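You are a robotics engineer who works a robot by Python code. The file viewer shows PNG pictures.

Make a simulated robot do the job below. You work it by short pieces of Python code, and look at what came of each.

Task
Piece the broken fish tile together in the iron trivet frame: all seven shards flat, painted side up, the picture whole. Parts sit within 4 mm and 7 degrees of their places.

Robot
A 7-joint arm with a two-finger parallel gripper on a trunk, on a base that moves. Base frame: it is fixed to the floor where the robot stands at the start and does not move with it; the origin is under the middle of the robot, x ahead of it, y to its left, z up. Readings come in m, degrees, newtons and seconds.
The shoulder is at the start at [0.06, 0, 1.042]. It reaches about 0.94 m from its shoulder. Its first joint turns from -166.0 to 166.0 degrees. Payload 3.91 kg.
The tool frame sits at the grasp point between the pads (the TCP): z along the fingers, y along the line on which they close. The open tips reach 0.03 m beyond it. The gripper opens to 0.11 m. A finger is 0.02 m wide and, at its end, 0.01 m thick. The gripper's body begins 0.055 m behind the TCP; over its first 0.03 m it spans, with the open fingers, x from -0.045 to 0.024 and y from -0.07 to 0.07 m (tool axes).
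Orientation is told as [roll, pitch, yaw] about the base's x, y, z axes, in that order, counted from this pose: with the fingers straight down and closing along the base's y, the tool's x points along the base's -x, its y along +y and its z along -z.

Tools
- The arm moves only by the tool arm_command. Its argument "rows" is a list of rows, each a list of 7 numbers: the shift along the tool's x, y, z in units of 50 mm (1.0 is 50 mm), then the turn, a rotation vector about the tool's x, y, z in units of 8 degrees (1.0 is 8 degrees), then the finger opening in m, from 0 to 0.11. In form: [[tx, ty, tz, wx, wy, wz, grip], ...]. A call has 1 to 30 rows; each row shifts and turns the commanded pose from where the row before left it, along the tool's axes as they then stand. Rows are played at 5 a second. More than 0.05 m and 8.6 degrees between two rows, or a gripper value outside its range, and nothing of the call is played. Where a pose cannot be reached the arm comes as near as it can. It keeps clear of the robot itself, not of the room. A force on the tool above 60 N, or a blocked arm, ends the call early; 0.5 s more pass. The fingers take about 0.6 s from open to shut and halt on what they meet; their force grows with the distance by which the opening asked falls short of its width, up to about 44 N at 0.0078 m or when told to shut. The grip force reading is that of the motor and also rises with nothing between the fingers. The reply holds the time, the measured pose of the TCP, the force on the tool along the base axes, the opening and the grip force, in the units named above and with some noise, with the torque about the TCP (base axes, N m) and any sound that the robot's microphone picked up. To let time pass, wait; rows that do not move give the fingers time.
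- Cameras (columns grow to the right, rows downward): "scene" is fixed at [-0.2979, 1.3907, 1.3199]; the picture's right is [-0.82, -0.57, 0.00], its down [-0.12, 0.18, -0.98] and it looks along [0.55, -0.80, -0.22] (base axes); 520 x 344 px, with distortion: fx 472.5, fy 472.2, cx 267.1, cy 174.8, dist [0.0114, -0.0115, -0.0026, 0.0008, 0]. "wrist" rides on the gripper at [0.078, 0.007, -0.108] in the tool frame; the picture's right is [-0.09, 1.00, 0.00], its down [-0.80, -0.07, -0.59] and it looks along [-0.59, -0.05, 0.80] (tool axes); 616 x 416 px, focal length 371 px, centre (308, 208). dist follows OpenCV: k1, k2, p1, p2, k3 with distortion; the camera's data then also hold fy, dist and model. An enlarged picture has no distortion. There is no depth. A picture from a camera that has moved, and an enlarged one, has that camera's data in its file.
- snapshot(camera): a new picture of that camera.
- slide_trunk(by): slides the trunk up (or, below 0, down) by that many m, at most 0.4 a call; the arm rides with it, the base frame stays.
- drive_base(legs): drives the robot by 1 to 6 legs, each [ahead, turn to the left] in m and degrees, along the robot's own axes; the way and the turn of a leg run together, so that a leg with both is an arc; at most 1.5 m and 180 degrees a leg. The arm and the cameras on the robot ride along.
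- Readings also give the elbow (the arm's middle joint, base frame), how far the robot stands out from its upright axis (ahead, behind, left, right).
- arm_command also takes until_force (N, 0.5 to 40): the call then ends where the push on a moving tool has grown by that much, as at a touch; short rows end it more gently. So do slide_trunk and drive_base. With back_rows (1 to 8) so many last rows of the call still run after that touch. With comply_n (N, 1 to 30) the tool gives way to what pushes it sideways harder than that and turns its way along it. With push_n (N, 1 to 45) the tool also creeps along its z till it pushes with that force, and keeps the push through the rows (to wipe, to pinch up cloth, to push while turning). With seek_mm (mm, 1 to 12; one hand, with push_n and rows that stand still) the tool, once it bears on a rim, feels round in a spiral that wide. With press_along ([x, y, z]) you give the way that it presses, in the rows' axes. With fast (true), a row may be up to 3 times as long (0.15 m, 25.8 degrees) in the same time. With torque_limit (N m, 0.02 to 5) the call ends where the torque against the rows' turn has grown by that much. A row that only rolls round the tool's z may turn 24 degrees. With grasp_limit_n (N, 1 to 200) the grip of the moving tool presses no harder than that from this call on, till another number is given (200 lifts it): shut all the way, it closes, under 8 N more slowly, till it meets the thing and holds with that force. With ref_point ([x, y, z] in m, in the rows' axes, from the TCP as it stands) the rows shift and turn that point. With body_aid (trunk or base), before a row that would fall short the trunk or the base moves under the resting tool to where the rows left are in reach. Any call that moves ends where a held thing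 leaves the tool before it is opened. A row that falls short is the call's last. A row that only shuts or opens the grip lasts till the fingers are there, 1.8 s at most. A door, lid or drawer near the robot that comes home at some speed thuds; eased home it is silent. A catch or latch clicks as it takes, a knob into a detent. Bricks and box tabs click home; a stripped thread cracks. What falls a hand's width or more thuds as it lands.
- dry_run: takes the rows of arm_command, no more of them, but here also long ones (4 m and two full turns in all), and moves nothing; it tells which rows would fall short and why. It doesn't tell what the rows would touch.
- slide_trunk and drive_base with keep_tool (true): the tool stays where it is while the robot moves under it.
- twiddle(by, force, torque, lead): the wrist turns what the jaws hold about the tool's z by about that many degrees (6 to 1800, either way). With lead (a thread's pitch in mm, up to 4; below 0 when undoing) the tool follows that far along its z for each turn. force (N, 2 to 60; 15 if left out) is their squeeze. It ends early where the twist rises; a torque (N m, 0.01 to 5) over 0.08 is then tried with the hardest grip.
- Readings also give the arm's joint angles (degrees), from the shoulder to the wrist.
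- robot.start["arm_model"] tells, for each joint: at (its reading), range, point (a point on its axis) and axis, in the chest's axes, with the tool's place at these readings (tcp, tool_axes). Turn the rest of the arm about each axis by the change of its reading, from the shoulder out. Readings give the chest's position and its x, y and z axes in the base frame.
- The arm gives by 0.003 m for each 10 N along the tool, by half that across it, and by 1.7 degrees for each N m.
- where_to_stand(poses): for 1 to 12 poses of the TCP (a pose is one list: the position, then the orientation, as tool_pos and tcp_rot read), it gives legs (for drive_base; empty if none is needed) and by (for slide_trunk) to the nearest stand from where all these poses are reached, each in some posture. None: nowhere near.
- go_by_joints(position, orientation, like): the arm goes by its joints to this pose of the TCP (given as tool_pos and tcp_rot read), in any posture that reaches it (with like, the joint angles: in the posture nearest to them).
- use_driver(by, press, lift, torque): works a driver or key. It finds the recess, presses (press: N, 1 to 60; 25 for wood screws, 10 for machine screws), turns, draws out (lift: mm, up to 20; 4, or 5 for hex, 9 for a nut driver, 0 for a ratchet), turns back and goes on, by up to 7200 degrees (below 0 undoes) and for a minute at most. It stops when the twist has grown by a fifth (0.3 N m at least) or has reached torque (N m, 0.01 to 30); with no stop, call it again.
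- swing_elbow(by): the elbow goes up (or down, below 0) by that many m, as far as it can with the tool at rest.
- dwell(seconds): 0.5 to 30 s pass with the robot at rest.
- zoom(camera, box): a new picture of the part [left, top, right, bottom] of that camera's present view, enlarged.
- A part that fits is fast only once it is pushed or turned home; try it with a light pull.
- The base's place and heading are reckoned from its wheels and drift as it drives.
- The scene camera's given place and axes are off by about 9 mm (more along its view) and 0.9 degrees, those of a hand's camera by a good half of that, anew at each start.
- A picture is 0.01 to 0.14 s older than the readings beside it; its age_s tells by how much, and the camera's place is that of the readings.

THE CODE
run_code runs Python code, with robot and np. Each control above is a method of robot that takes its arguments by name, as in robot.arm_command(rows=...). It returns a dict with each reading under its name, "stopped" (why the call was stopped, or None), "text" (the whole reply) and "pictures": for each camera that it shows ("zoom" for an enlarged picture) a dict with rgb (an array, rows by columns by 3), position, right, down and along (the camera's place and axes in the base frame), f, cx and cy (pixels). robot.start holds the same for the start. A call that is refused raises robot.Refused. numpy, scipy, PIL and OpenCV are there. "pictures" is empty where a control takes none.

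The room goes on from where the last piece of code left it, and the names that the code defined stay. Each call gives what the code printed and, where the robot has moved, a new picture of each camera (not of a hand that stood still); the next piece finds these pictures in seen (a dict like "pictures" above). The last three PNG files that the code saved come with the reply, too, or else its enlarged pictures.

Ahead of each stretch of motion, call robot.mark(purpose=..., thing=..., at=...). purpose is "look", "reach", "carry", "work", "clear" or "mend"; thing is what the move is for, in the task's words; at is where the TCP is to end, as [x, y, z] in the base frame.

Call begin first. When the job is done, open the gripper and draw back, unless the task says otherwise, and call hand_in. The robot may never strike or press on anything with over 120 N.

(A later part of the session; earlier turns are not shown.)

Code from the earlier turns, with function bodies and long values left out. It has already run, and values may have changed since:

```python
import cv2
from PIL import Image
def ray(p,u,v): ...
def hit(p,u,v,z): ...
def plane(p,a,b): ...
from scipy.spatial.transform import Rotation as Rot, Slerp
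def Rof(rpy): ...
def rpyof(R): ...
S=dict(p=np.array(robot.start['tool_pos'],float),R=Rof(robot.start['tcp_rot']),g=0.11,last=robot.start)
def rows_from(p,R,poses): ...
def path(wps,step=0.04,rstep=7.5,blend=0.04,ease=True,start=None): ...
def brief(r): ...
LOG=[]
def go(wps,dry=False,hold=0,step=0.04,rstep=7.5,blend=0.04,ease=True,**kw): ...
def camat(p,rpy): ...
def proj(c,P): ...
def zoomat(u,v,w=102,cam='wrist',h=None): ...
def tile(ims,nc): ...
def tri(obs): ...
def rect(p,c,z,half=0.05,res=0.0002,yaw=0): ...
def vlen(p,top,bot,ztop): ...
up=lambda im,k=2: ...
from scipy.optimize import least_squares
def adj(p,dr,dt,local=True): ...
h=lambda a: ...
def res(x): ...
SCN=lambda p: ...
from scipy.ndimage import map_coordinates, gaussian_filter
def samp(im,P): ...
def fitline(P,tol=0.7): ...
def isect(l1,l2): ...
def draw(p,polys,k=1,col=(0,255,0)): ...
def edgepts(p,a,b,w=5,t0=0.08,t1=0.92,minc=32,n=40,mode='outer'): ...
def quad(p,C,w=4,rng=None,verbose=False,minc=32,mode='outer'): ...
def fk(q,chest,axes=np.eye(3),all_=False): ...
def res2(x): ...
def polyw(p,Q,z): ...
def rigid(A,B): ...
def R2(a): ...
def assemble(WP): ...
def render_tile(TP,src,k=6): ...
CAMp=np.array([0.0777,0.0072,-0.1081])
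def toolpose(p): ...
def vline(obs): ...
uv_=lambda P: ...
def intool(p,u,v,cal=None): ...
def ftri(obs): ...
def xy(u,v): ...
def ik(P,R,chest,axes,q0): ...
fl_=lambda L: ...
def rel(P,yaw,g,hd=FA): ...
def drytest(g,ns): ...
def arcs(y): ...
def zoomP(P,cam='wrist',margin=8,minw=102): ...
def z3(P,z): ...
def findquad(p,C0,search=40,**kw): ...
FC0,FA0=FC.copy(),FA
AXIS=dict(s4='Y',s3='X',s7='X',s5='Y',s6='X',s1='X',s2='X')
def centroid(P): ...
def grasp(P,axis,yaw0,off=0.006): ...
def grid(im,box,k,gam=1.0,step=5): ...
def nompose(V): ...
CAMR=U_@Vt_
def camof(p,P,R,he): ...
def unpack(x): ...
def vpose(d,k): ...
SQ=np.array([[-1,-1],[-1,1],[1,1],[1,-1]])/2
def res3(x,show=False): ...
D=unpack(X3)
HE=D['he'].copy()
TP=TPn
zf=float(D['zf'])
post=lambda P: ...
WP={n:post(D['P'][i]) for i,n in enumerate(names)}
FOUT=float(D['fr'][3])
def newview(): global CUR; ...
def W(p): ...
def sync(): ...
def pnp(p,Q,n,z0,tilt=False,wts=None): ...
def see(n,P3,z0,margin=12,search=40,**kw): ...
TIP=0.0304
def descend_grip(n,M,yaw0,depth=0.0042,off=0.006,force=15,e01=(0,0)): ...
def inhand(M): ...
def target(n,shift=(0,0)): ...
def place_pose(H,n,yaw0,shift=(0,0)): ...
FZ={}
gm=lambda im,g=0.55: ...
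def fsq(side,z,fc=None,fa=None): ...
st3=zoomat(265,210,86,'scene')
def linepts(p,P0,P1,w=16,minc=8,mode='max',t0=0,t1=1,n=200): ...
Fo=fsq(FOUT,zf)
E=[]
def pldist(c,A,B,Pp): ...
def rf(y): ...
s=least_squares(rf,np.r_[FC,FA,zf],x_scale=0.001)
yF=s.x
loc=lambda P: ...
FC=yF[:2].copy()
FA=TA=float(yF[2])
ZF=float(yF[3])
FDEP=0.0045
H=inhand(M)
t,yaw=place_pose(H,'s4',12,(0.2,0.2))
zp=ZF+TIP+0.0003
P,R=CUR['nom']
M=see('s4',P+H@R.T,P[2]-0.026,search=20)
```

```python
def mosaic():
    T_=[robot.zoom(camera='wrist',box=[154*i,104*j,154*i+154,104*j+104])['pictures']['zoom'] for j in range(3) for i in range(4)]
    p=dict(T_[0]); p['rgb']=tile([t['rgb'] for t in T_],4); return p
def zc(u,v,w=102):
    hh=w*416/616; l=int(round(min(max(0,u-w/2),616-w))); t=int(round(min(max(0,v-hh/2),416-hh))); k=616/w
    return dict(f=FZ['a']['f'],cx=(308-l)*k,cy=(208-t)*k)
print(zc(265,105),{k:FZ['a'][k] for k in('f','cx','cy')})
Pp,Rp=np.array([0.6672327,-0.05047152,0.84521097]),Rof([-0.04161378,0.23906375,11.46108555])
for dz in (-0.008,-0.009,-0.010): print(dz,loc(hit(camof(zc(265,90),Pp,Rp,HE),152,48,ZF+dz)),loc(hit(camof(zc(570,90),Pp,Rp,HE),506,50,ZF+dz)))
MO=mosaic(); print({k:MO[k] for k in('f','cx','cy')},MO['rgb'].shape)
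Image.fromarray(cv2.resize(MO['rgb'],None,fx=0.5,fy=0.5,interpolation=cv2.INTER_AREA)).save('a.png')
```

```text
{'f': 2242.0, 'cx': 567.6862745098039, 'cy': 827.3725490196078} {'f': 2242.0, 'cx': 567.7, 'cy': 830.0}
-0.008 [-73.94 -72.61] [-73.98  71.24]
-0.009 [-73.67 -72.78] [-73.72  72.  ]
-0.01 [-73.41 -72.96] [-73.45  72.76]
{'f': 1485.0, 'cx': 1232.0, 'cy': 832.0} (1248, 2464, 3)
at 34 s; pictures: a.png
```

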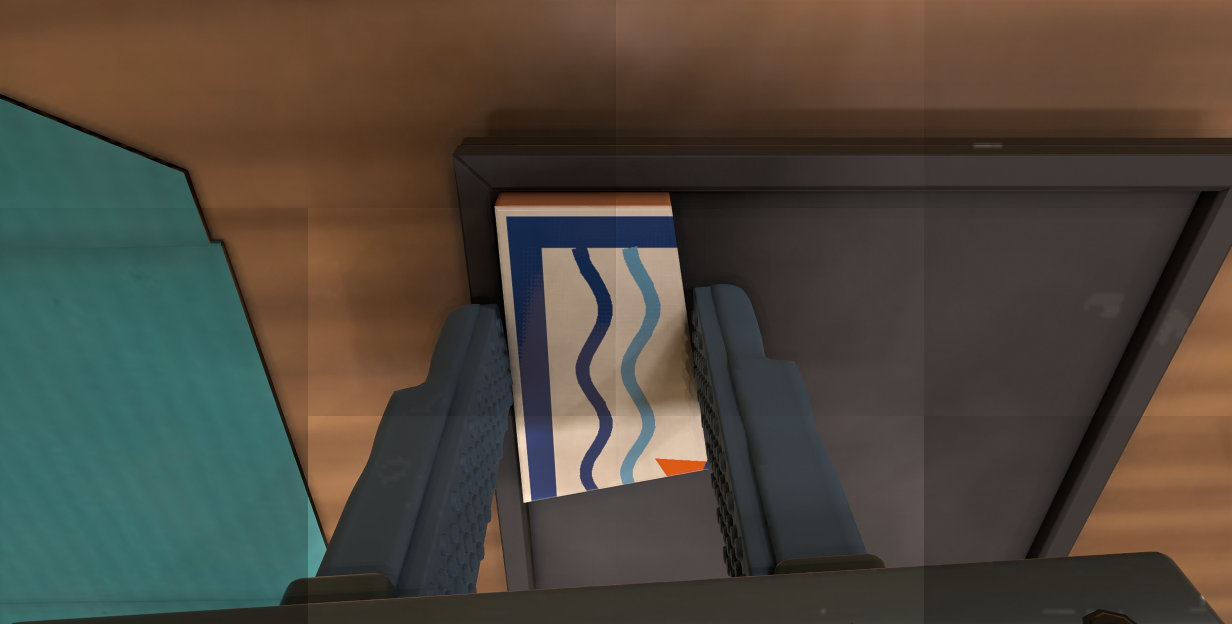

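```python
from scipy.spatial import ConvexHull
PLACED={}   # name -> top outline in world
def occl(p,polys3,g,pad=10):
    m=np.zeros(p['rgb'].shape[:2],np.uint8); c0=camof(p,np.zeros(3),np.eye(3),HE); k=p['f']/371.2
    def hull(uv): cv2.fillConvexPoly(m,np.round(uv[ConvexHull(uv).vertices]).astype(np.int32),1)
    for sg in (-1,1):
        for (y1,z0_,z1) in ((0.0105,0.0,0.0302),(0.017,-0.05,0.007),(0.018,-0.056,-0.04)):
            xx=0.0115 if z1>-0.03 else 0.015
            hull(proj(c0,np.array([[x_,sg*(g/2+y_),z_] for x_ in(-xx,xx) for y_ in(0,y1) for z_ in(z0_,z1)])))
    hull(np.array([[0,308],[616,270],[616,416],[0,416]])*k+[p['cx']-308*k,p['cy']-208*k])
    for P in polys3: hull(proj(W(p),np.vstack([P,P-[0,0,0.008]])))
    return cv2.dilate(m,np.ones((pad,pad),np.uint8))
def frame_edges():
    c=CUR['nom'][0]+CUR['nom'][1]@(CAMp+CAMR@HE[3:]); out=[]
    for i in range(4):
        mid=(SQ[i]+SQ[(i+1)%4]); nn=R2(FA)@mid; dc=(c[:2]-FC)@nn
        L=[('out',0.1471,0.0)] if dc<0.0735 else [('bot',BOT[0],BOT[1])]
        L+=[('floor',0.133,-FDEP)] if dc<0.055 else ([('in',0.133,-0.001)] if dc>0.07 else [])
        for nm,sd_,dz in L:
            F_=fsq(sd_,ZF+dz); out.append((nm,i,F_[i],F_[(i+1)%4]))
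    return out
BOT=[0.1462,-0.010]
def edge_search(p,A,B,mask,w,minc,n=90):
    im=p.get('_f')
    if im is None: im=p['_f']=gaussian_filter(p['rgb'].astype(np.float32),(0.7,0.7,0))
    c=W(p); ts=np.linspace(0.03,0.97,n); X=A+ts[:,None]*(B-A); uv=proj(c,X); d=uv[-1]-uv[0]; d/=np.linalg.norm(d); nn=np.array([-d[1],d[0]])
    Hh,Ww=mask.shape; s=np.arange(-w-1.5,w+1.51,0.25); out=[]
    for q in uv:
        e=np.array([q-nn*(w*0.5+3),q,q+nn*(w*0.5+3)])
        if (e<3).any() or (e[:,0]>Ww-4).any() or (e[:,1]>Hh-4).any() or mask[e[:,1].astype(int),e[:,0].astype(int)].any(): continue
        pr=np.mean([samp(im,q+k*d+s[:,None]*nn) for k in (-4,-2,0,2,4)],0); g=np.linalg.norm(pr[10:]-pr[:-10],axis=1); ss=s[5:-5]; i=int(np.argmax(g))
        if g[i]<minc or i in (0,len(g)-1): continue
        a_,b_=max(0,i-6),min(len(g),i+7); ww=np.clip(g[a_:b_]-0.7*g[i],0,None); out.append(q+nn*(ww@ss[a_:b_])/ww.sum())
    return np.array(out).reshape(-1,2)
def fit_frame(p,Hheld=None,use=('out','bot','floor'),w0=22,verbose=True):
    P0,R0_=CUR.setdefault('raw',CUR['nom']); g=S['last']['gripper_width']
    for w,types in ((w0,('out','bot')),(6,use),(3,use)):
        P,R=CUR['nom']; mask=occl(p,list(PLACED.values())+([P+Hheld@R.T] if Hheld is not None else []),g); obs=[]
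        for nm,i,A,B in frame_edges():
            if nm not in types: continue
            Pp=edge_search(p,A,B,mask,w,12 if nm in('out','bot') else 6)
            if len(Pp)>=4:
                Pp=fitline(Pp,0.8)[2]
                if len(Pp)>=4: obs.append((nm,i,A,B,Pp))
        def pose(y): return P0+y[:3],Rot.from_rotvec(y[3:]).as_matrix()@R0_
        def f(y):
            c=camof(p,*pose(y),HE)
            return np.concatenate([pldist(c,A,B,Pp)/np.sqrt(len(Pp))*min(1,len(Pp)/15)**0.5*(3 if nm=='out' else 1.5) for nm,i,A,B,Pp in obs]+[y/np.r_[0.003,0.003,0.001,0.0025,0.0025,0.01]])
        s=least_squares(f,np.zeros(6),x_scale=0.001); CUR['nom']=pose(s.x)
    sd=np.sqrt(np.diag(np.linalg.inv(s.jac.T@s.jac)))
    c=W(p); CUR['obs']=obs
    if verbose: print('frame fit d(mm)',(s.x[:3]*1000).round(2),'deg',np.degrees(s.x[3:]).round(2),'sd',(sd[:3]*1000).round(2),[(nm,i,len(Pp),round(float(np.mean(pldist(c,A,B,Pp))),1)) for nm,i,A,B,Pp in obs])
def totile(P): return (P[:,:2]-FC)@R2(TA)*1000
def shard_in(p,n,P3,search=14,rng=None,z0=None):
    C0=proj(W(p),P3); l,t_=np.maximum(0,np.floor(C0.min(0)-50)).astype(int); r_,b=np.ceil(C0.max(0)+50).astype(int)
    q=dict(f=p['f'],cx=p['cx']-l,cy=p['cy']-t_,rgb=p['rgb'][t_:b,l:r_])
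    Q=(findquad(q,C0-[l,t_],search=search,rng=rng) if search else quad(q,C0-[l,t_],rng=rng))+[l,t_]
    m=pnp(p,Q,n,P3[:,2].mean()); m['t']=pnp(p,Q,n,P3[:,2].mean(),True); m['Q']=Q; m['p']=p; return m
def report(n,m):
    T_=totile(m['P']); a,_=rigid(TP[n],T_)
    print(n,'off',(T_.mean(0)-TP[n].mean(0)).round(2),'turn',round(np.degrees(a),2),'top over rim',round((m['c'][2]-ZF)*1000,2),'tilt',m['t']['tilt'].round(1),'rms',round(m['rms'],2),round(m['t']['rms'],2),T_.round(1).tolist())
def show(p,polys=(),name='a.png',k=0.55):
    im=gm(p['rgb'],0.7).copy()
    for nm,i,A,B,Pp in CUR.get('obs',[]):
        for u,v in Pp: cv2.circle(im,(int(u),int(v)),2,(255,0,0),-1)
    im=draw(dict(rgb=im),polys); Image.fromarray(cv2.resize(im,None,fx=k,fy=k,interpolation=cv2.INTER_AREA)).save(name)
fit_frame(MO,H); P,R=CUR['nom']; M=shard_in(MO,'s4',P+H@R.T); report('s4',M); print('tips over rim',(P[2]-TIP-ZF)*1000, rpyof(R))
print('corner check',proj(W(FZ['a']),fsq(FOUT,ZF))[0],proj(W(FZ['a']),fsq(0.135,ZF))[0])
show(MO,[M['Q']])
```

```text
frame fit d(mm) [1.19 0.03 0.93] deg [0.   0.01 0.08] sd [0.09 0.13 0.22] [('bot', 0, 71, -0.0), ('out', 1, 52, -0.4), ('floor', 1, 68, 1.9), ('out', 3, 27, -0.1), ('floor', 3, 20, 0.5)]
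s4 off [ 0.4  -0.04] turn 0.13 top over rim 5.5 tilt [ 0.1 -0.1] rms 0.25 0.17 [[-65.6, -66.2], [5.6, -66.1], [-4.6, -23.5], [-65.7, -34.9]]
tips over rim 0.47710516060639474 [ 0.27046232 -0.14732029 11.53494316]
corner check [72.20109386 30.11119794] [186.69000427 133.07601559]
at 34 s; pictures: a.png
```

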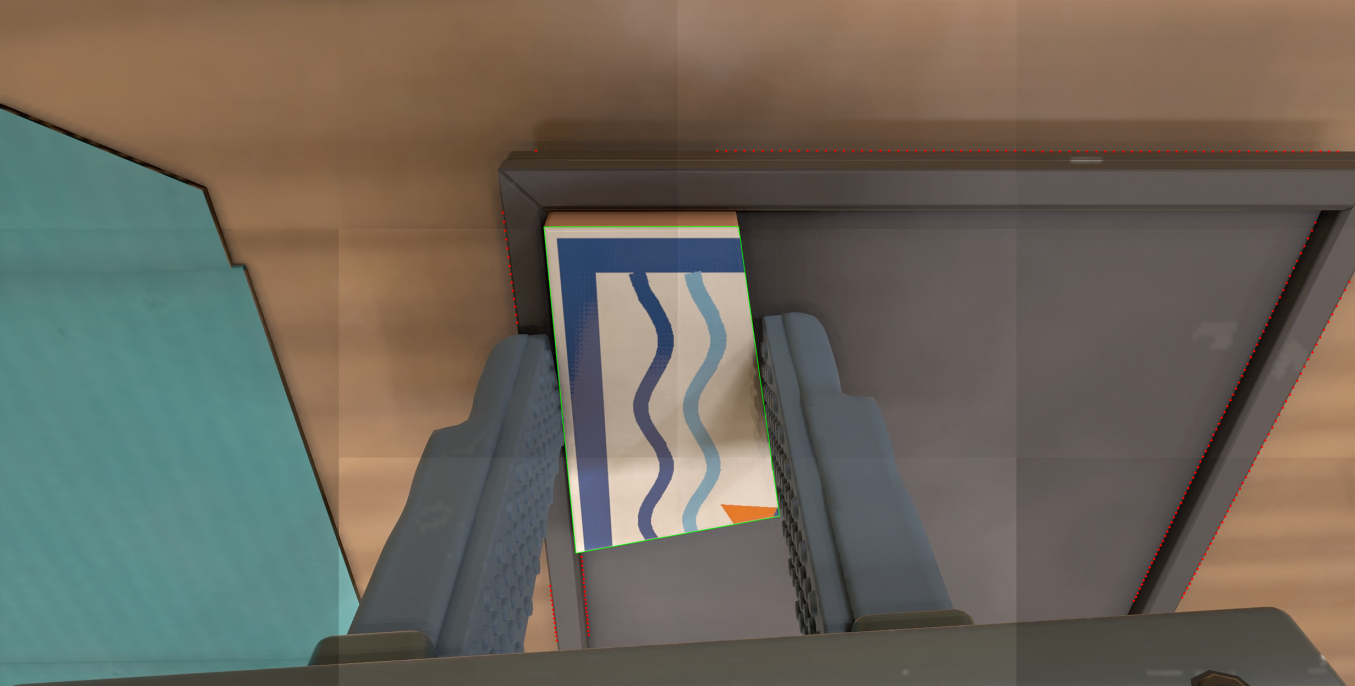

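```python
BOT=[0.1473,-0.010]
fit_frame(MO,H); P,R=CUR['nom']; M=shard_in(MO,'s4',P+H@R.T); report('s4',M); print('corner check',proj(W(FZ['a']),fsq(FOUT,ZF))[0])
def release(n,M,extra=0.008):
    g=round(S['last']['gripper_width']+extra,4)
    robot.mark(purpose='clear',thing=LABEL[n],at=[float(S['p'][0]),float(S['p'][1]),0.88])
    r=robot.arm_command(rows=[[0,0,0,0,0,0,g]]); S['g']=g; S['last']=r; LOG.append(r); brief(r)
    newview(); MO=mosaic(); P3=z3(M['P'][:,:2],ZF+0.0035); PLACED[n]=P3; fit_frame(MO)
    m=shard_in(MO,n,P3,search=10); report(n,m); PLACED[n]=m['P']; show(MO,[m['Q']]); return m,MO
LABEL=dict(s1='bottom-right shard',s2='bottom-middle shard',s3='top-right shard',s4='bottom-left shard',s5='top-middle shard',s6='tail shard',s7='top-left shard')
M,MO=release('s4',M)
```

```text
frame fit d(mm) [ 0.64 -0.03  0.93] deg [0.   0.01 0.08] sd [0.09 0.13 0.22] [('bot', 0, 70, -0.0), ('out', 1, 52, -0.4), ('floor', 1, 68, 1.9), ('out', 3, 27, -0.1), ('floor', 3, 20, 0.5)]
s4 off [-0.15 -0.04] turn 0.13 top over rim 5.5 tilt [ 0.1 -0.1] rms 0.25 0.17 [[-66.2, -66.2], [5.1, -66.1], [-5.1, -23.5], [-66.3, -34.9]]
corner check [73.38510348 39.70421817]
{'stopped': None, 'time_s': 34.3, 'tool_pos': [0.6676, -0.05, 0.8323], 'tcp_rot': [0.2, -0.1, 11.4], 'wrist_force': [0.0, 0.7, -1.1], 'gripper_width': 0.0452, 'finger_force': 0.1, 'joint angles': [-38.1, 26.3, -22.1, 143.5, 40.4, 15.3, -32.0], 'elbow': [0.5469, -0.0306, 1.3641]}
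frame fit d(mm) [-0.86 -0.13  0.93] deg [0.03 0.01 0.07] sd [0.1  0.13 0.21] [('bot', 0, 90, 0.0), ('out', 1, 52, -0.4), ('floor', 1, 67, 1.8), ('out', 3, 40, -0.1), ('floor', 3, 20, 0.5)]
s4 off [-1.62 -0.04] turn 0.15 top over rim 3.66 tilt [-0.  0.] rms 0.12 0.11 [[-67.7, -66.2], [3.6, -66.1], [-6.6, -23.5], [-67.7, -34.9]]
at 34 s; pictures: scene, wrist, a.png
```

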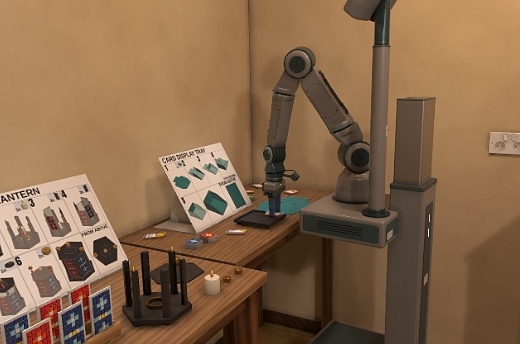

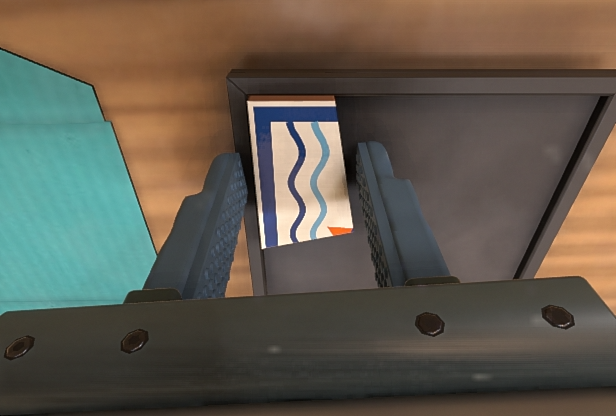

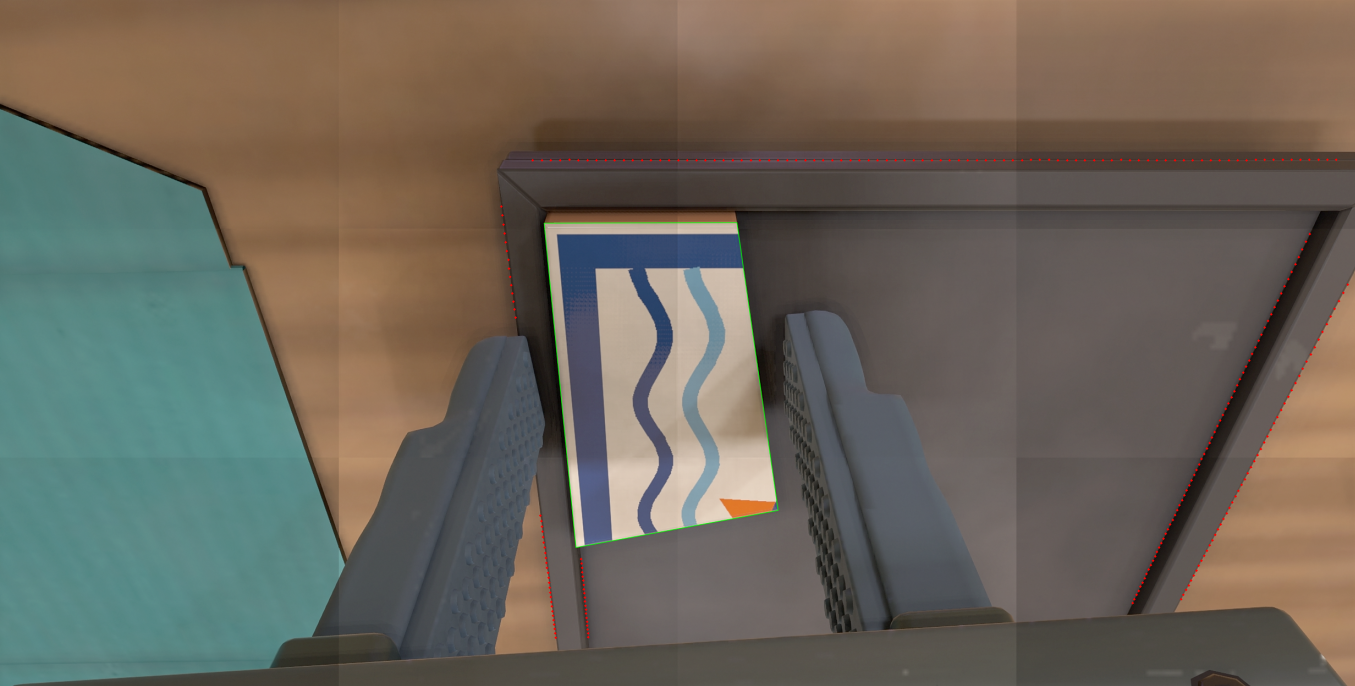

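```python
def edge_search(p,A,B,mask,w,minc,n=90,chroma=False):
    if p.get('_f') is None: p['_f']=gaussian_filter(p['rgb'].astype(np.float32),(0.7,0.7,0))
    if chroma and p.get('_c') is None:
        f_=gaussian_filter(p['rgb'].astype(np.float32),(1.2,1.2,0))+4; p['_c']=300*f_/f_.sum(2,keepdims=True)
    im=p['_c'] if chroma else p['_f']; hw=10 if chroma else 5
    c=W(p); ts=np.linspace(0.03,0.97,n); X=A+ts[:,None]*(B-A); uv=proj(c,X); d=uv[-1]-uv[0]; d/=np.linalg.norm(d); nn=np.array([-d[1],d[0]])
    Hh,Ww=mask.shape; s=np.arange(-w-hw/4,w+hw/4+.01,0.25); out=[]
    for q in uv:
        e=np.array([q-nn*(w*0.5+3),q,q+nn*(w*0.5+3)])
        if (e<3).any() or (e[:,0]>Ww-4).any() or (e[:,1]>Hh-4).any() or mask[e[:,1].astype(int),e[:,0].astype(int)].any(): continue
        pr=np.mean([samp(im,q+k*d+s[:,None]*nn) for k in (-4,-2,0,2,4)],0); g=np.linalg.norm(pr[2*hw:]-pr[:-2*hw],axis=1); ss=s[hw:-hw]; i=int(np.argmax(g))
        if g[i]<minc or i in (0,len(g)-1): continue
        a_,b_=max(0,i-hw-1),min(len(g),i+hw+2); ww=np.clip(g[a_:b_]-0.7*g[i],0,None); out.append(q+nn*(ww@ss[a_:b_])/ww.sum())
    return np.array(out).reshape(-1,2)
def fit_frame(p,Hheld=None,use=('out','bot','floor'),w0=26,verbose=True,skip=()):
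    P0,R0_=CUR.setdefault('raw',CUR['nom']); g=S['last']['gripper_width']; CUR['nom']=CUR['raw']
    for it,(w,types) in enumerate(((w0,('out','bot')),(5,('out','bot')),(4,use))):
        P,R=CUR['nom']; mask=occl(p,list(PLACED.values())+([P+Hheld@R.T] if Hheld is not None else []),g); obs=[]
        for nm,i,A,B in frame_edges():
            if nm not in types or (nm,i) in skip: continue
            Pp=edge_search(p,A,B,mask,w,12 if it==0 else 6,chroma=it==0)
            if len(Pp)>=4:
                Pp=fitline(Pp,1.5 if it==0 else 0.8)[2]
                if len(Pp)>=4: obs.append((nm,i,A,B,Pp))
        def pose(y): return P0+y[:3],Rot.from_rotvec(y[3:]).as_matrix()@R0_
        def f(y):
            c=camof(p,*pose(y),HE)
            return np.concatenate([pldist(c,A,B,Pp)/np.sqrt(len(Pp))*min(1,len(Pp)/15)**0.5*{'out':3,'bot':2}.get(nm,0.7) for nm,i,A,B,Pp in obs]+[y/np.r_[0.003,0.003,0.001,0.0025,0.0025,0.01]])
        s=least_squares(f,np.zeros(6),x_scale=0.001); CUR['nom']=pose(s.x)
    sd=np.sqrt(np.diag(np.linalg.inv(s.jac.T@s.jac)))
    c=W(p); CUR['obs']=obs
    if verbose: print('frame fit d(mm)',(s.x[:3]*1000).round(2),'deg',np.degrees(s.x[3:]).round(2),'sd',(sd[:3]*1000).round(2),[(nm,i,len(Pp),round(float(np.mean(pldist(c,A,B,Pp))),1)) for nm,i,A,B,Pp in obs])
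fit_frame(MO); m=shard_in(MO,'s4',PLACED['s4'],search=25); report('s4',m); PLACED['s4']=m['P']
sync()
def to_pick(n,yaw0,via=(),zup=0.885,hover=0.022,off=0.006,extra=0.018,dry=False,e01=(0,0),side=(0,0)):
    m,yaw,w=grasp(WP[n],AXIS[n],yaw0,off); zh=0.789+TIP+hover; g=round(w+extra,4); p0=S['p']
    wps=[([p0[0],p0[1],zup],[0,0,S['e'][2]],S['g'])]+list(via)+[([m[0]+side[0],m[1]+side[1],zup],[*e01,yaw],g),([m[0],m[1],zh],[*e01,yaw],g)]
    if dry: return go(wps,dry=True,step=0.04,blend=0.035)
    robot.mark(purpose='reach',thing=LABEL[n],at=[float(m[0]),float(m[1]),0.815])
    r=go(wps,step=0.04,blend=0.035); newview(); sync()
    M=see(n,z3(WP[n],0.789),0.789); Image.fromarray(draw(M['p'],[M['Q']])).save('a.png'); return M
_=to_pick('s3',-28,side=(-0.02,0.012),dry=True)
```

```text
frame fit d(mm) [0.62 0.04 0.92] deg [0.01 0.01 0.1 ] sd [0.09 0.12 0.21] [('bot', 0, 89, -0.0), ('out', 1, 52, -0.1), ('floor', 1, 68, 2.1), ('out', 3, 41, -0.0), ('floor', 3, 21, 0.7)]
s4 off [-1.03 -0.07] turn 0.18 top over rim 4.46 tilt [ 0.4 -0.9] rms 1.29 0.46 [[-67.1, -66.2], [4.2, -66.1], [-6.0, -23.5], [-67.1, -35.0]]
17 rows
every row is in reach
at 34 s; pictures: scene, wrist
```

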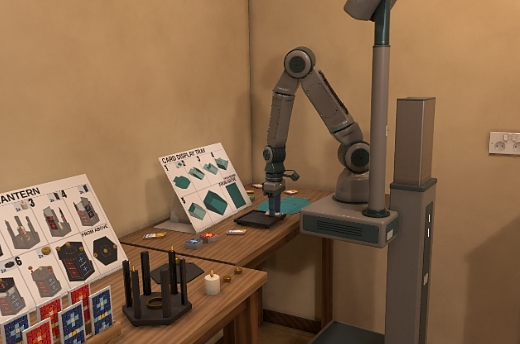

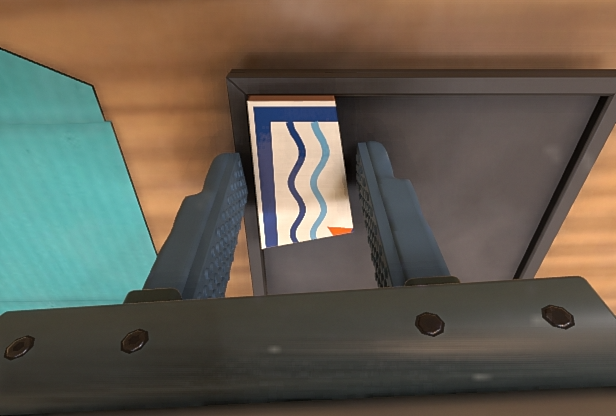

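```python
m=shard_in(MO,'s4',z3(target('s4'),ZF+0.0036),search=0); report('s4',m); PLACED['s4']=m['P']
M=to_pick('s3',-28,side=(-0.02,0.012))
```

```text
s4 off [-0.13 -0.04] turn 0.18 top over rim 3.64 tilt [-0.1  0. ] rms 0.13 0.11 [[-66.2, -66.2], [5.1, -66.1], [-5.1, -23.5], [-66.2, -34.9]]
{'stopped': None, 'time_s': 38.3, 'tool_pos': [1.0327, -0.4577, 0.843], 'tcp_rot': [0.0, -0.2, -28.0], 'wrist_force': [-1.1, 0.1, 0.9], 'gripper_width': 0.0603, 'finger_force': 0.0, 'joint angles': [16.3, 76.8, -38.1, 33.6, 38.1, 76.3, -8.2], 'elbow': [0.7392, -0.2702, 1.1007]}
s3 c [ 1.0368 -0.4601  0.7888] a 66.93 rms 0.26 | tilt [0.2 0.3] z 0.7892 rms 0.09 | tips above top 24.09
at 38 s; pictures: scene, wrist, a.png
```

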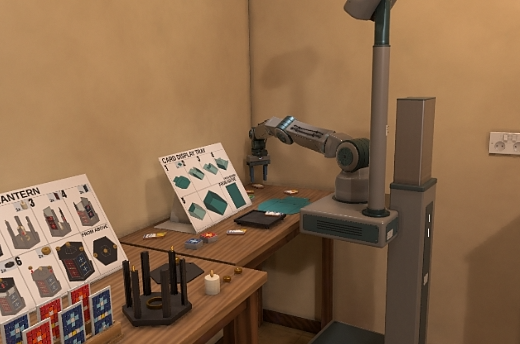

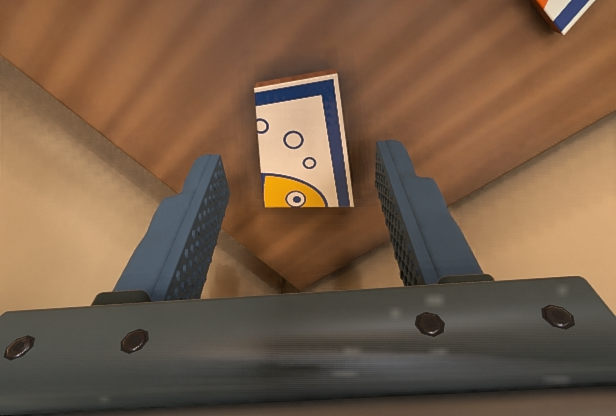

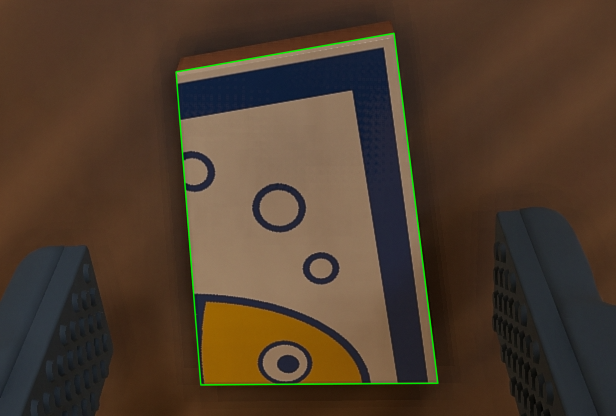

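```python
M,ok=descend_grip('s3',M,-28,depth=0.0038)
```

```text
{'stopped': None, 'time_s': 40.5, 'tool_pos': [1.0322, -0.4575, 0.8158], 'tcp_rot': [-0.1, -0.2, -28.5], 'wrist_force': [0.0, 0.3, -0.3], 'gripper_width': 0.0603, 'finger_force': 0.1, 'joint angles': [16.5, 79.1, -37.4, 32.9, 38.2, 74.4, -7.4], 'elbow': [0.7394, -0.2731, 1.0853]}
s3 c [ 1.0367 -0.4605  0.7894] a 66.92 rms 0.25 | tilt [0.2 0.2] z 0.7897 rms 0.07 | tips above top -3.01
xy err [-0.45 -0.57] depth 3.41
{'stopped': None, 'time_s': 42.1, 'tool_pos': [1.0328, -0.4572, 0.8145], 'tcp_rot': [-0.1, -0.2, -28.5], 'wrist_force': [-0.3, -0.3, 0.2], 'gripper_width': 0.0412, 'finger_force': 11.8, 'joint angles': [16.7, 79.2, -37.4, 32.6, 38.1, 74.6, -7.3], 'elbow': [0.7392, -0.2728, 1.0842]}
s3 c [ 1.0365 -0.4592  0.7885] a 66.96 rms 0.28 | tilt [0.2 0.2] z 0.7888 rms 0.11 | tips above top -2.95
at 42 s; pictures: scene, wrist, a.png
```

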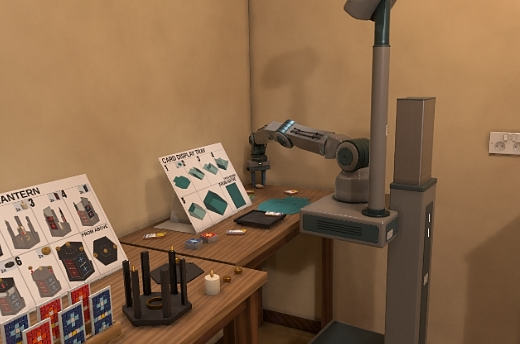

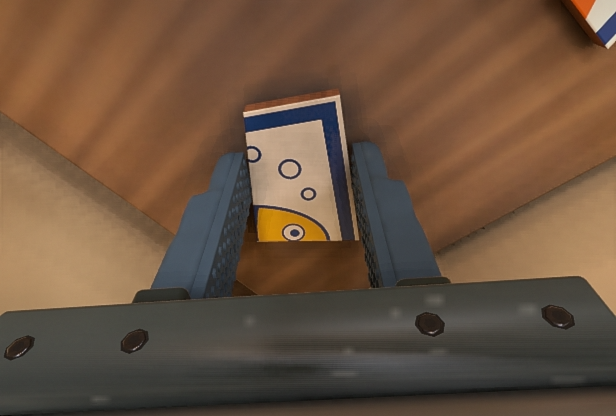

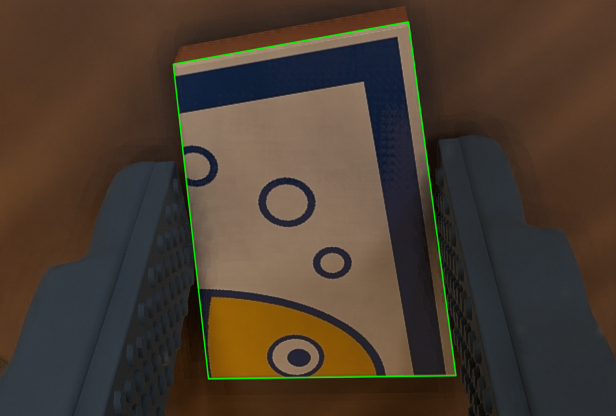

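```python
def uv2(u,v): return post(R2(FA0)@np.array([u,v]))
def touv(P):
    Q=(P[...,:2]-[0.35,-0.15]-D['dr'][:2])@R2(D['dr'][2])+[0.35,-0.15]; return Q@R2(FA0)
def handpts(g):
    L=[[x_,y_,z_] for x_ in(-0.011,0.011) for y_ in(-g/2-0.016,g/2+0.016) for z_ in(0.03,-0.05)]
    L+=[[x_,y_,z_] for x_ in(-0.024,0.024) for y_ in(-0.055,0,0.055) for z_ in(-0.055,-0.105)]+[[-0.045,y_,z_] for y_ in(-0.035,0.035) for z_ in(-0.055,-0.105)]
    L+=[[0.078+a,0.007+b,-0.115+c] for a in(-.025,.025) for b in(-.022,.022) for c in(-.028,.02)]
    L+=[[0.057*np.cos(a),0.057*np.sin(a),z_] for a in np.arange(0,6.28,0.4) for z_ in(-0.17,-0.205,-0.24)]
    return np.array(L)
def clearance(wps,**kw):
    poses,_=path(wps,0.01,3,kw.get('blend',0.035)); best=dict(card=9,wall=9)
    for q,Q,g in poses:
        X=q+handpts(max(g,0.06))@Q.T; u,v=touv(X).T; z=X[:,2]
        du=np.maximum(0,((0.828+(z-0.785)*0.6)-u)*0.857); dv=np.maximum(0,np.maximum(-0.277-v,v-0.147)); dz=np.maximum(0,z-1.05)
        best['card']=min(best['card'],np.sqrt(du**2+dv**2+dz**2).min()); best['wall']=min(best['wall'],(1.063-u).min(),(v+0.662).min())
    return {k:round(float(v),3) for k,v in best.items()}
def carry(n,M,yaw0,via=(),zup=0.878,shift=(0,0),hov=0.011,first=(0,0),dry=False):
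    global H
    sync(); H=inhand(M); t,yaw=place_pose(H,n,yaw0,shift); p0=S['p'].copy(); y0=S['e'][2]
    pts=[p0[:2]+first]+[np.array(v) for v in via]+[t]; s=np.r_[0,np.cumsum(np.linalg.norm(np.diff(pts,axis=0),axis=1))]
    zh=ZF+0.0036+hov+0.008+H[:,2].mean()-0.004
    wps=[([*q,zup],[0,0,y0+(yaw-y0)*si/s[-1]],0) for q,si in zip(pts,s)]+[([*t,zh],[0,0,yaw],0)]
    cl=clearance(wps); print('to',t,round(yaw,1),round(zh,4),cl)
    if dry or min(cl.values())<0.012: go(wps,dry=True,step=0.035,blend=0.035); return M
    robot.mark(purpose='carry',thing=LABEL[n],at=[float(t[0]),float(t[1]),0.832])
    r=go(wps,step=0.035,blend=0.035); return look_held(n)
def look_held(n,**kw):
    global MO,H
    newview(); MO=mosaic(); fit_frame(MO,H,**kw); P,R=CUR['nom']; M=shard_in(MO,n,P+H@R.T,search=0); report(n,M)
    H2=inhand(M); print('slip mm',np.abs(H2-H).max().round(4)*1000,'tips over rim',round((P[2]-TIP-ZF)*1000,2),'rpy',rpyof(R).round(2)); H=H2
    show(MO,[M['Q']]+[proj(W(MO),P_) for P_ in PLACED.values()]); return M
M=carry('s3',M,-88,via=[uv2(0.745,-0.36)],first=(-0.008,0.004),shift=(-0.2,-0.2))
```

```text
to [0.74105276 0.043636  ] -89.0 0.8471 {'card': 0.051, 'wall': 0.029}
{'stopped': None, 'time_s': 47.5, 'tool_pos': [0.7415, 0.0452, 0.8497], 'tcp_rot': [-0.3, 0.1, -88.7], 'wrist_force': [0.1, -0.2, -0.4], 'gripper_width': 0.0409, 'finger_force': 12.9, 'joint angles': [-70.3, 43.2, -53.2, 124.2, 55.8, 41.8, 67.8], 'elbow': [0.4972, 0.1046, 1.304]}
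frame fit d(mm) [-0.37  1.36 -0.18] deg [ 0.02 -0.01  0.01] sd [0.14 0.15 0.27] [('out', 0, 64, -0.1), ('floor', 0, 64, 1.6), ('bot', 1, 89, 0.0), ('out', 2, 11, 0.0)]
s3 off [-0.02  2.75] turn 0.31 top over rim 21.02 tilt [0.3 0.3] rms 0.61 0.15 [[19.7, 6.9], [66.3, -0.6], [65.9, 69.0], [30.6, 68.7]]
slip mm 0.3 tips over rim 17.79 rpy [ -0.32   0.09 -88.73]
at 48 s; pictures: scene, wrist, a.png
```

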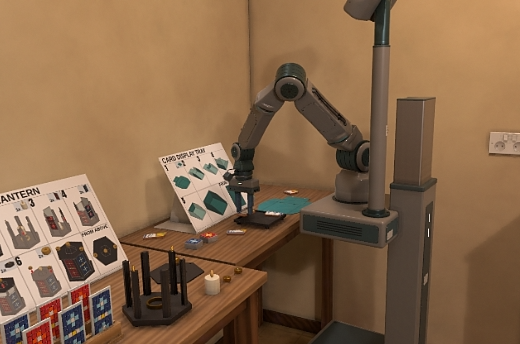

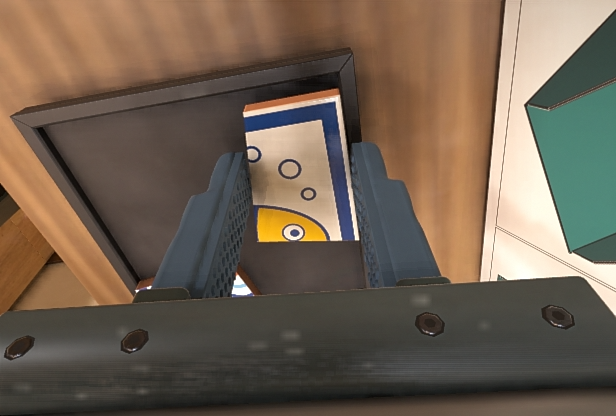

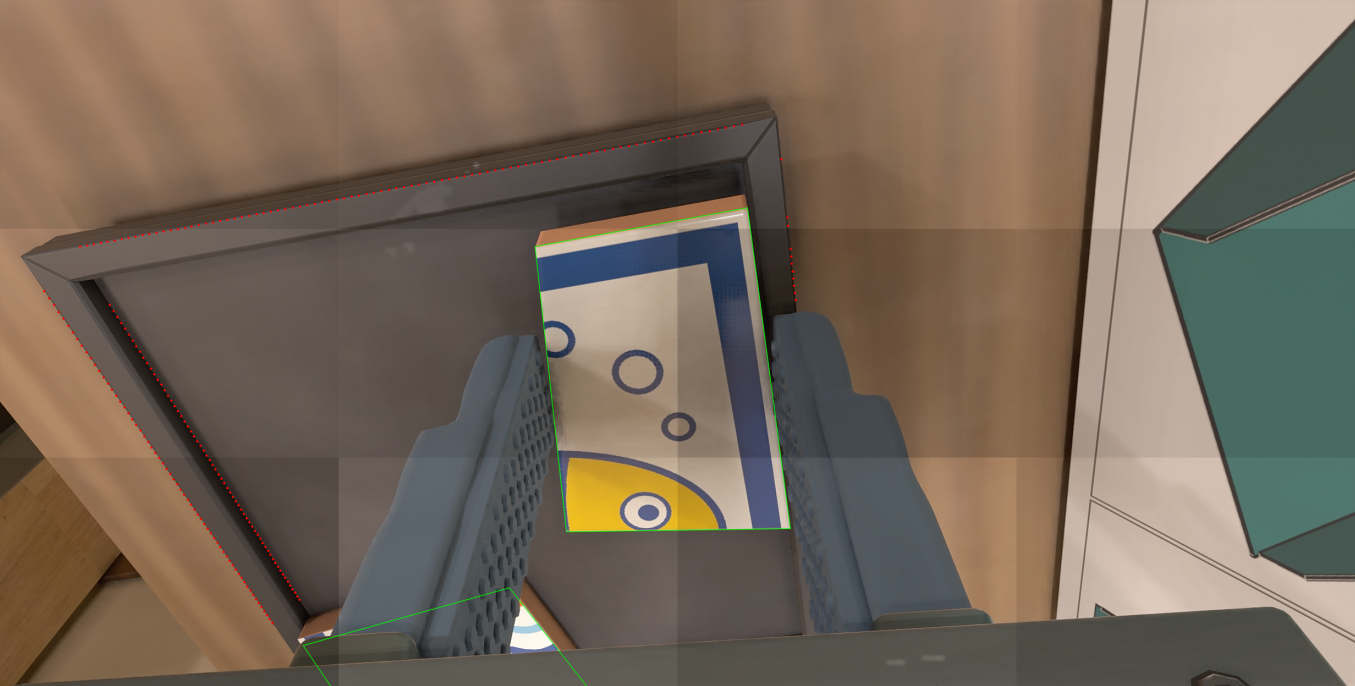

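```python
def side_profile(p,i,mask,n=80):
    """mean colour across side i, as a function of the half-width (mm) at rim height"""
    if p.get('_f') is None: p['_f']=gaussian_filter(p['rgb'].astype(np.float32),(0.7,0.7,0))
    nn=R2(FA)@(SQ[i]+SQ[(i+1)%4]); d=np.array([-nn[1],nn[0]]); hs=np.arange(58,84,0.04)
    ts=np.linspace(-0.058,0.058,n); X=FC+hs[None,:,None]/1000*nn+ts[:,None,None]*d
    uv=proj(W(p),z3(X.reshape(-1,2),ZF)).reshape(n,len(hs),2); Hh,Ww=mask.shape
    ok=(uv[...,0]>2)&(uv[...,0]<Ww-3)&(uv[...,1]>2)&(uv[...,1]<Hh-3); uvc=np.clip(uv,0,[Ww-1,Hh-1]).astype(int); ok&=mask[uvc[...,1],uvc[...,0]]==0
    im=samp(p['_f'],uv); g=np.zeros_like(im); g[:,3:-3]=im[:,6:]-im[:,:-6]; ok[:,3:-3]&=ok[:,6:]&ok[:,:-6]
    cnt=ok.sum(0); return hs,(im*ok[...,None]).sum(0)/np.maximum(cnt,1)[:,None],np.linalg.norm((g*ok[...,None]).sum(0),axis=1)/np.maximum(cnt,8),cnt
def side_model(i):
    c=W(MO)['position']; nn=R2(FA)@(SQ[i]+SQ[(i+1)%4]); dc=(c[:2]-FC)@nn*1000; hc=(c[2]-ZF)*1000
    at=lambda hh,dz: dc+(hh-dc)*hc/(hc-dz)
    return dc,dict(bot=at(73.65,-10),seam=at(73.55,-4.5),out=73.55,ch=67.5,wall=at(66.5,-1),floor=at(66.5,-4.5))
P,R=CUR['nom']; mask=occl(MO,list(PLACED.values())+[P+H@R.T],S['last']['gripper_width'])
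from scipy.signal import find_peaks
for i in range(4):
    hs,col,g,cnt=side_profile(MO,i,mask); pk=find_peaks(g,height=2,prominence=1.5)[0]
    dc,md=side_model(i); print(i,round(dc),{k:round(float(v),2) for k,v in md.items()},[(round(float(hs[k]),2),round(float(g[k])),int(cnt[k])) for k in pk])
za=zoomat(345,70); zb=zoomat(40,120)
Image.fromarray(tile([draw(dict(rgb=gm(z['rgb'])),[proj(W(z),fsq(s,z_)) for s,z_ in ((FOUT,ZF),(0.135,ZF))]) for z in (za,zb)],2)).save('a.png')
```

```text
0 -63 {'bot': 65.13, 'seam': 69.58, 'out': 73.55, 'ch': 67.5, 'wall': 65.64, 'floor': 62.74} [(60.6, 6, 56), (62.52, 17, 56), (65.8, 13, 56), (66.96, 5, 56), (67.76, 11, 56), (73.56, 53, 60)]
1 116 {'bot': 76.27, 'seam': 74.77, 'out': 73.55, 'ch': 67.5, 'wall': 66.82, 'floor': 67.93} [(67.8, 2, 80), (69.92, 15, 80), (70.92, 25, 80), (76.0, 8, 80), (76.28, 36, 80), (76.72, 7, 80), (77.64, 11, 80), (77.88, 18, 80), (78.12, 6, 80), (79.0, 10, 80), (80.24, 11, 80)]
2 63 {'bot': 72.99, 'seam': 73.25, 'out': 73.55, 'ch': 67.5, 'wall': 66.48, 'floor': 66.4} [(64.32, 2, 23), (66.28, 6, 20), (66.56, 6, 13), (67.32, 2, 11), (67.72, 7, 12), (68.48, 3, 12), (69.0, 2, 12), (73.2, 17, 12), (73.56, 25, 12), (75.2, 4, 12), (76.08, 3, 12)]
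3 -116 {'bot': 61.85, 'seam': 68.06, 'out': 73.55, 'ch': 67.5, 'wall': 65.3, 'floor': 61.21} []
at 48 s; pictures: a.png
```

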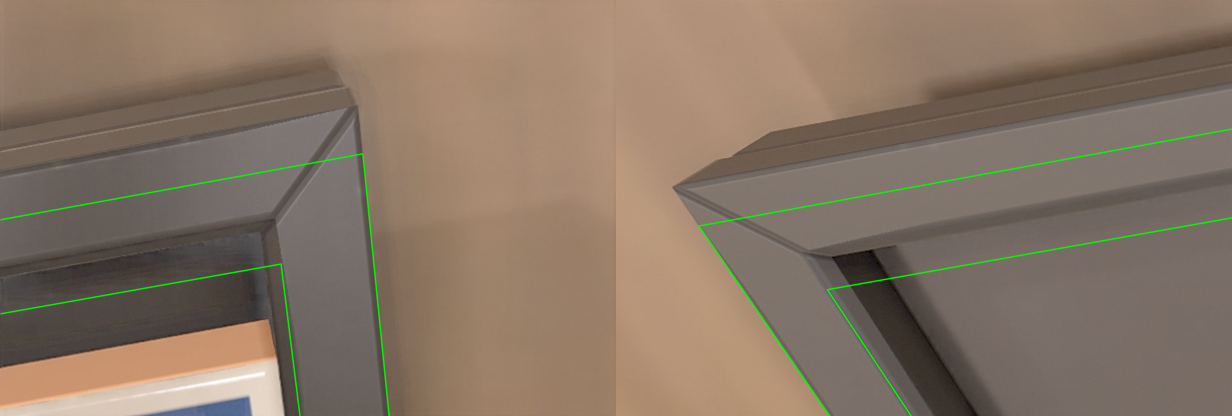

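```python
from scipy.ndimage import gaussian_filter1d
def side_samples(p,i,mask,n=96):
    if p.get('_f') is None: p['_f']=gaussian_filter(p['rgb'].astype(np.float32),(0.7,0.7,0))
    nn=R2(FA)@(SQ[i]+SQ[(i+1)%4]); d=np.array([-nn[1],nn[0]]); hs=np.arange(55,88,0.04)
    ts=np.linspace(-0.062,0.062,n); X=FC+hs[None,:,None]/1000*nn+ts[:,None,None]*d
    uv=proj(W(p),z3(X.reshape(-1,2),ZF)).reshape(n,len(hs),2); Hh,Ww=mask.shape
    ok=(uv[...,0]>2)&(uv[...,0]<Ww-3)&(uv[...,1]>2)&(uv[...,1]<Hh-3); uvc=np.clip(uv,0,[Ww-1,Hh-1]).astype(int); ok&=mask[uvc[...,1],uvc[...,0]]==0
    im=samp(p['_f'],uv); g=np.zeros_like(im); g[:,3:-3]=im[:,6:]-im[:,:-6]; ok[:,3:-3]&=ok[:,6:]&ok[:,:-6]
    return hs,ts,g,ok,nn,d
def fit_frame(p,Hheld=None,verbose=True,skip=(),rng0=4.0):
    P0,R0_=CUR.setdefault('raw',CUR['nom']); gw=S['last']['gripper_width']; CUR['nom']=CUR['raw']
    for it,rng in enumerate((rng0,0.8,0.3)):
        P,R=CUR['nom']; mask=occl(p,list(PLACED.values())+([P+Hheld@R.T] if Hheld is not None else []),gw,pad=14 if it==0 else 8); obs=[]; c=W(p)
        for i in range(4):
            if i in skip: continue
            hs,ts,g,ok,nn,d=side_samples(p,i,mask); dc=(c['position'][:2]-FC)@nn*1000; hc=(c['position'][2]-ZF)*1000
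            at=lambda hh,dz: dc+(hh-dc)*hc/(hc-dz)
            md=[(at(66.5,-1),1),(67.78,0.7),(73.2,1),(at(73.55,-4.5),1),(at(73.6,-10),1)] if dc>80 else [(at(66.45,-4.5),0.5),(at(66.5,-1),0.5),(67.78,0.5),(73.55,3)]
            k0=np.searchsorted(hs,73.4); vis=np.where(ok[:,k0-5:k0+5].all(1))[0]
            if len(vis)<4: continue
            def best(rows,ds):
                cnt=ok[rows].sum(0); G=np.linalg.norm((g[rows]*ok[rows][...,None]).sum(0),axis=1)/np.maximum(cnt,0.5*len(rows)); G=gaussian_filter1d(G,1.5)**(0.6 if it==0 else 1)
                sc_=sum(w_*np.interp(h_+ds,hs,G) for h_,w_ in md); return ds[np.argmax(sc_)],sc_.max()
            d0,_=best(vis,np.arange(-rng,rng+.001,0.01))
            for rows in np.array_split(vis,max(1,min(4,len(vis)//10))):
                dl,q=best(rows,d0+np.arange(-0.5,0.501,0.01) if it==0 else d0+np.arange(-0.25,0.251,0.01))
                X=np.r_[FC+nn*(73.55+dl)/1000+d*ts[rows].mean(),ZF]; F_=fsq(FOUT,ZF)
                obs.append((min(1,len(rows)/12)**0.5,i,F_[i],F_[(i+1)%4],proj(c,X)))
        def pose(y): return P0+y[:3],Rot.from_rotvec(y[3:]).as_matrix()@R0_
        def f(y):
            c=camof(p,*pose(y),HE)
            return np.concatenate([pldist(c,A,B,Pp)*w_*1.5 for w_,i,A,B,Pp in obs]+[y/np.r_[0.003,0.003,0.001,0.0025,0.0025,0.01]])
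        s=least_squares(f,np.zeros(6),x_scale=0.001,loss='soft_l1'); CUR['nom']=pose(s.x)
    sd=np.sqrt(np.diag(np.linalg.inv(s.jac.T@s.jac))); c=W(p); CUR['obs']=obs
    if verbose: print('frame fit d(mm)',(s.x[:3]*1000).round(2),'deg',np.degrees(s.x[3:]).round(2),'sd',(sd[:3]*1000).round(2),[(i,round(float(pldist(c,A,B,Pp)[0]),1)) for w_,i,A,B,Pp in obs])
def show(p,polys=(),name='a.png',k=0.55):
    im=gm(p['rgb'],0.7).copy(); im=draw(dict(rgb=im),[proj(W(p),fsq(s,ZF)) for s in (FOUT,0.1355)],col=(255,60,60))
    im=draw(dict(rgb=im),polys); Image.fromarray(cv2.resize(im,None,fx=k,fy=k,interpolation=cv2.INTER_AREA)).save(name)
M=look_held('s3')
za=zoomat(345,70); zb=zoomat(40,120)
Image.fromarray(tile([draw(dict(rgb=gm(z['rgb'])),[proj(W(z),fsq(s,z_)) for s,z_ in ((FOUT,ZF),(0.1355,ZF))]) for z in (za,zb)],2)).save('b.png')
```

```text
frame fit d(mm) [-0.   -1.69 -0.15] deg [ 0.03 -0.01 -0.01] sd [0.15 0.12 0.28] [(0, 0.1), (0, 0.0), (0, -0.0), (0, -0.1), (1, -0.2), (1, 0.2), (1, 0.1), (1, -0.0), (2, -0.0)]
s3 off [-0.   -0.32] turn 0.29 top over rim 21.05 tilt [0.3 0.3] rms 0.62 0.14 [[19.7, 3.8], [66.3, -3.7], [65.9, 65.9], [30.7, 65.7]]
slip mm 0.0 tips over rim 17.82 rpy [ -0.32   0.1  -88.75]
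at 48 s; pictures: a.png, b.png
```

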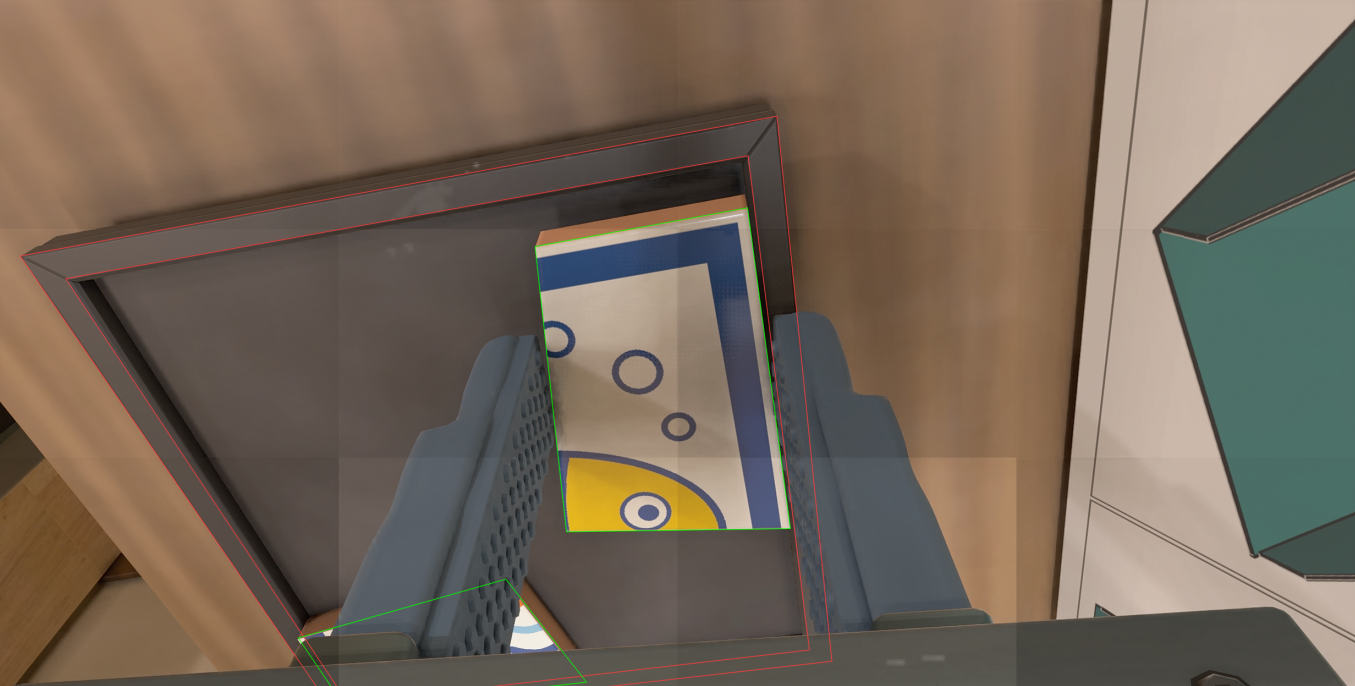

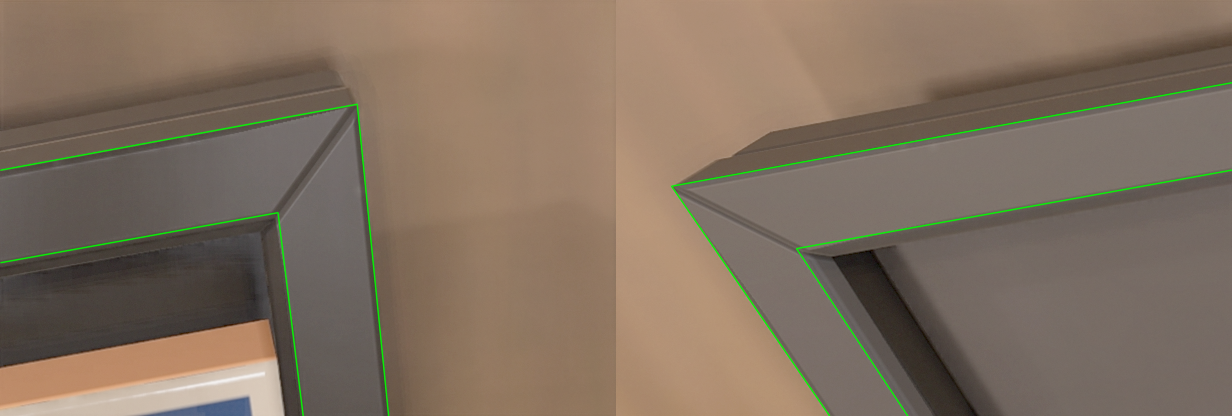

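```python
def lower(n,yaw0,shift=(0,0),over=0.0003,base=None,force=3):
    sync(); t,yaw=place_pose(H,n,yaw0,shift); depth=TIP-H[:,2].mean()
    zp=max((ZF if base is None else base)+over,ZF+0.0036-depth)+TIP; print('move',((np.r_[t,zp]-S['p'])*1000).round(2),round(yaw-S['e'][2],2),'depth',round(depth*1000,2))
    wps=[([*t,zp],[0,0,yaw],0)]
    if S['p'][2]-zp>0.011: wps=[([*t,zp+0.008],[0,0,yaw],0)]+wps
    r=go(wps,step=0.005,blend=0.002,until_force=force); return look_held(n)
M=lower('s3',-89,shift=(-0.1,-0.1))
```

```text
move [ -0.28   0.12 -17.52] -0.24 depth 3.5
{'stopped': None, 'time_s': 49.0, 'tool_pos': [0.7408, 0.0451, 0.8314], 'tcp_rot': [0.1, 0.3, -89.2], 'wrist_force': [0.0, -0.6, -0.6], 'gripper_width': 0.0409, 'finger_force': 12.9, 'joint angles': [-68.3, 44.6, -50.3, 124.6, 59.1, 39.3, 65.5], 'elbow': [0.5074, 0.1064, 1.2977]}
frame fit d(mm) [ 0.47 -0.91  0.23] deg [0.04 0.   0.05] sd [0.11 0.1  0.28] [(0, 0.2), (0, -0.1), (0, -0.1), (0, -0.0), (1, 0.2), (1, -0.2), (1, -0.2), (1, 0.3), (2, 0.0)]
s3 off [ 0.29 -0.52] turn -0.19 top over rim 3.32 tilt [ 0.6 -0. ] rms 0.92 0.33 [[19.8, 3.8], [66.3, -4.0], [66.5, 65.5], [31.2, 65.6]]
slip mm 0.1 tips over rim 0.42 rpy [  0.1    0.32 -89.21]
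at 49 s; pictures: scene, wrist, a.png
```

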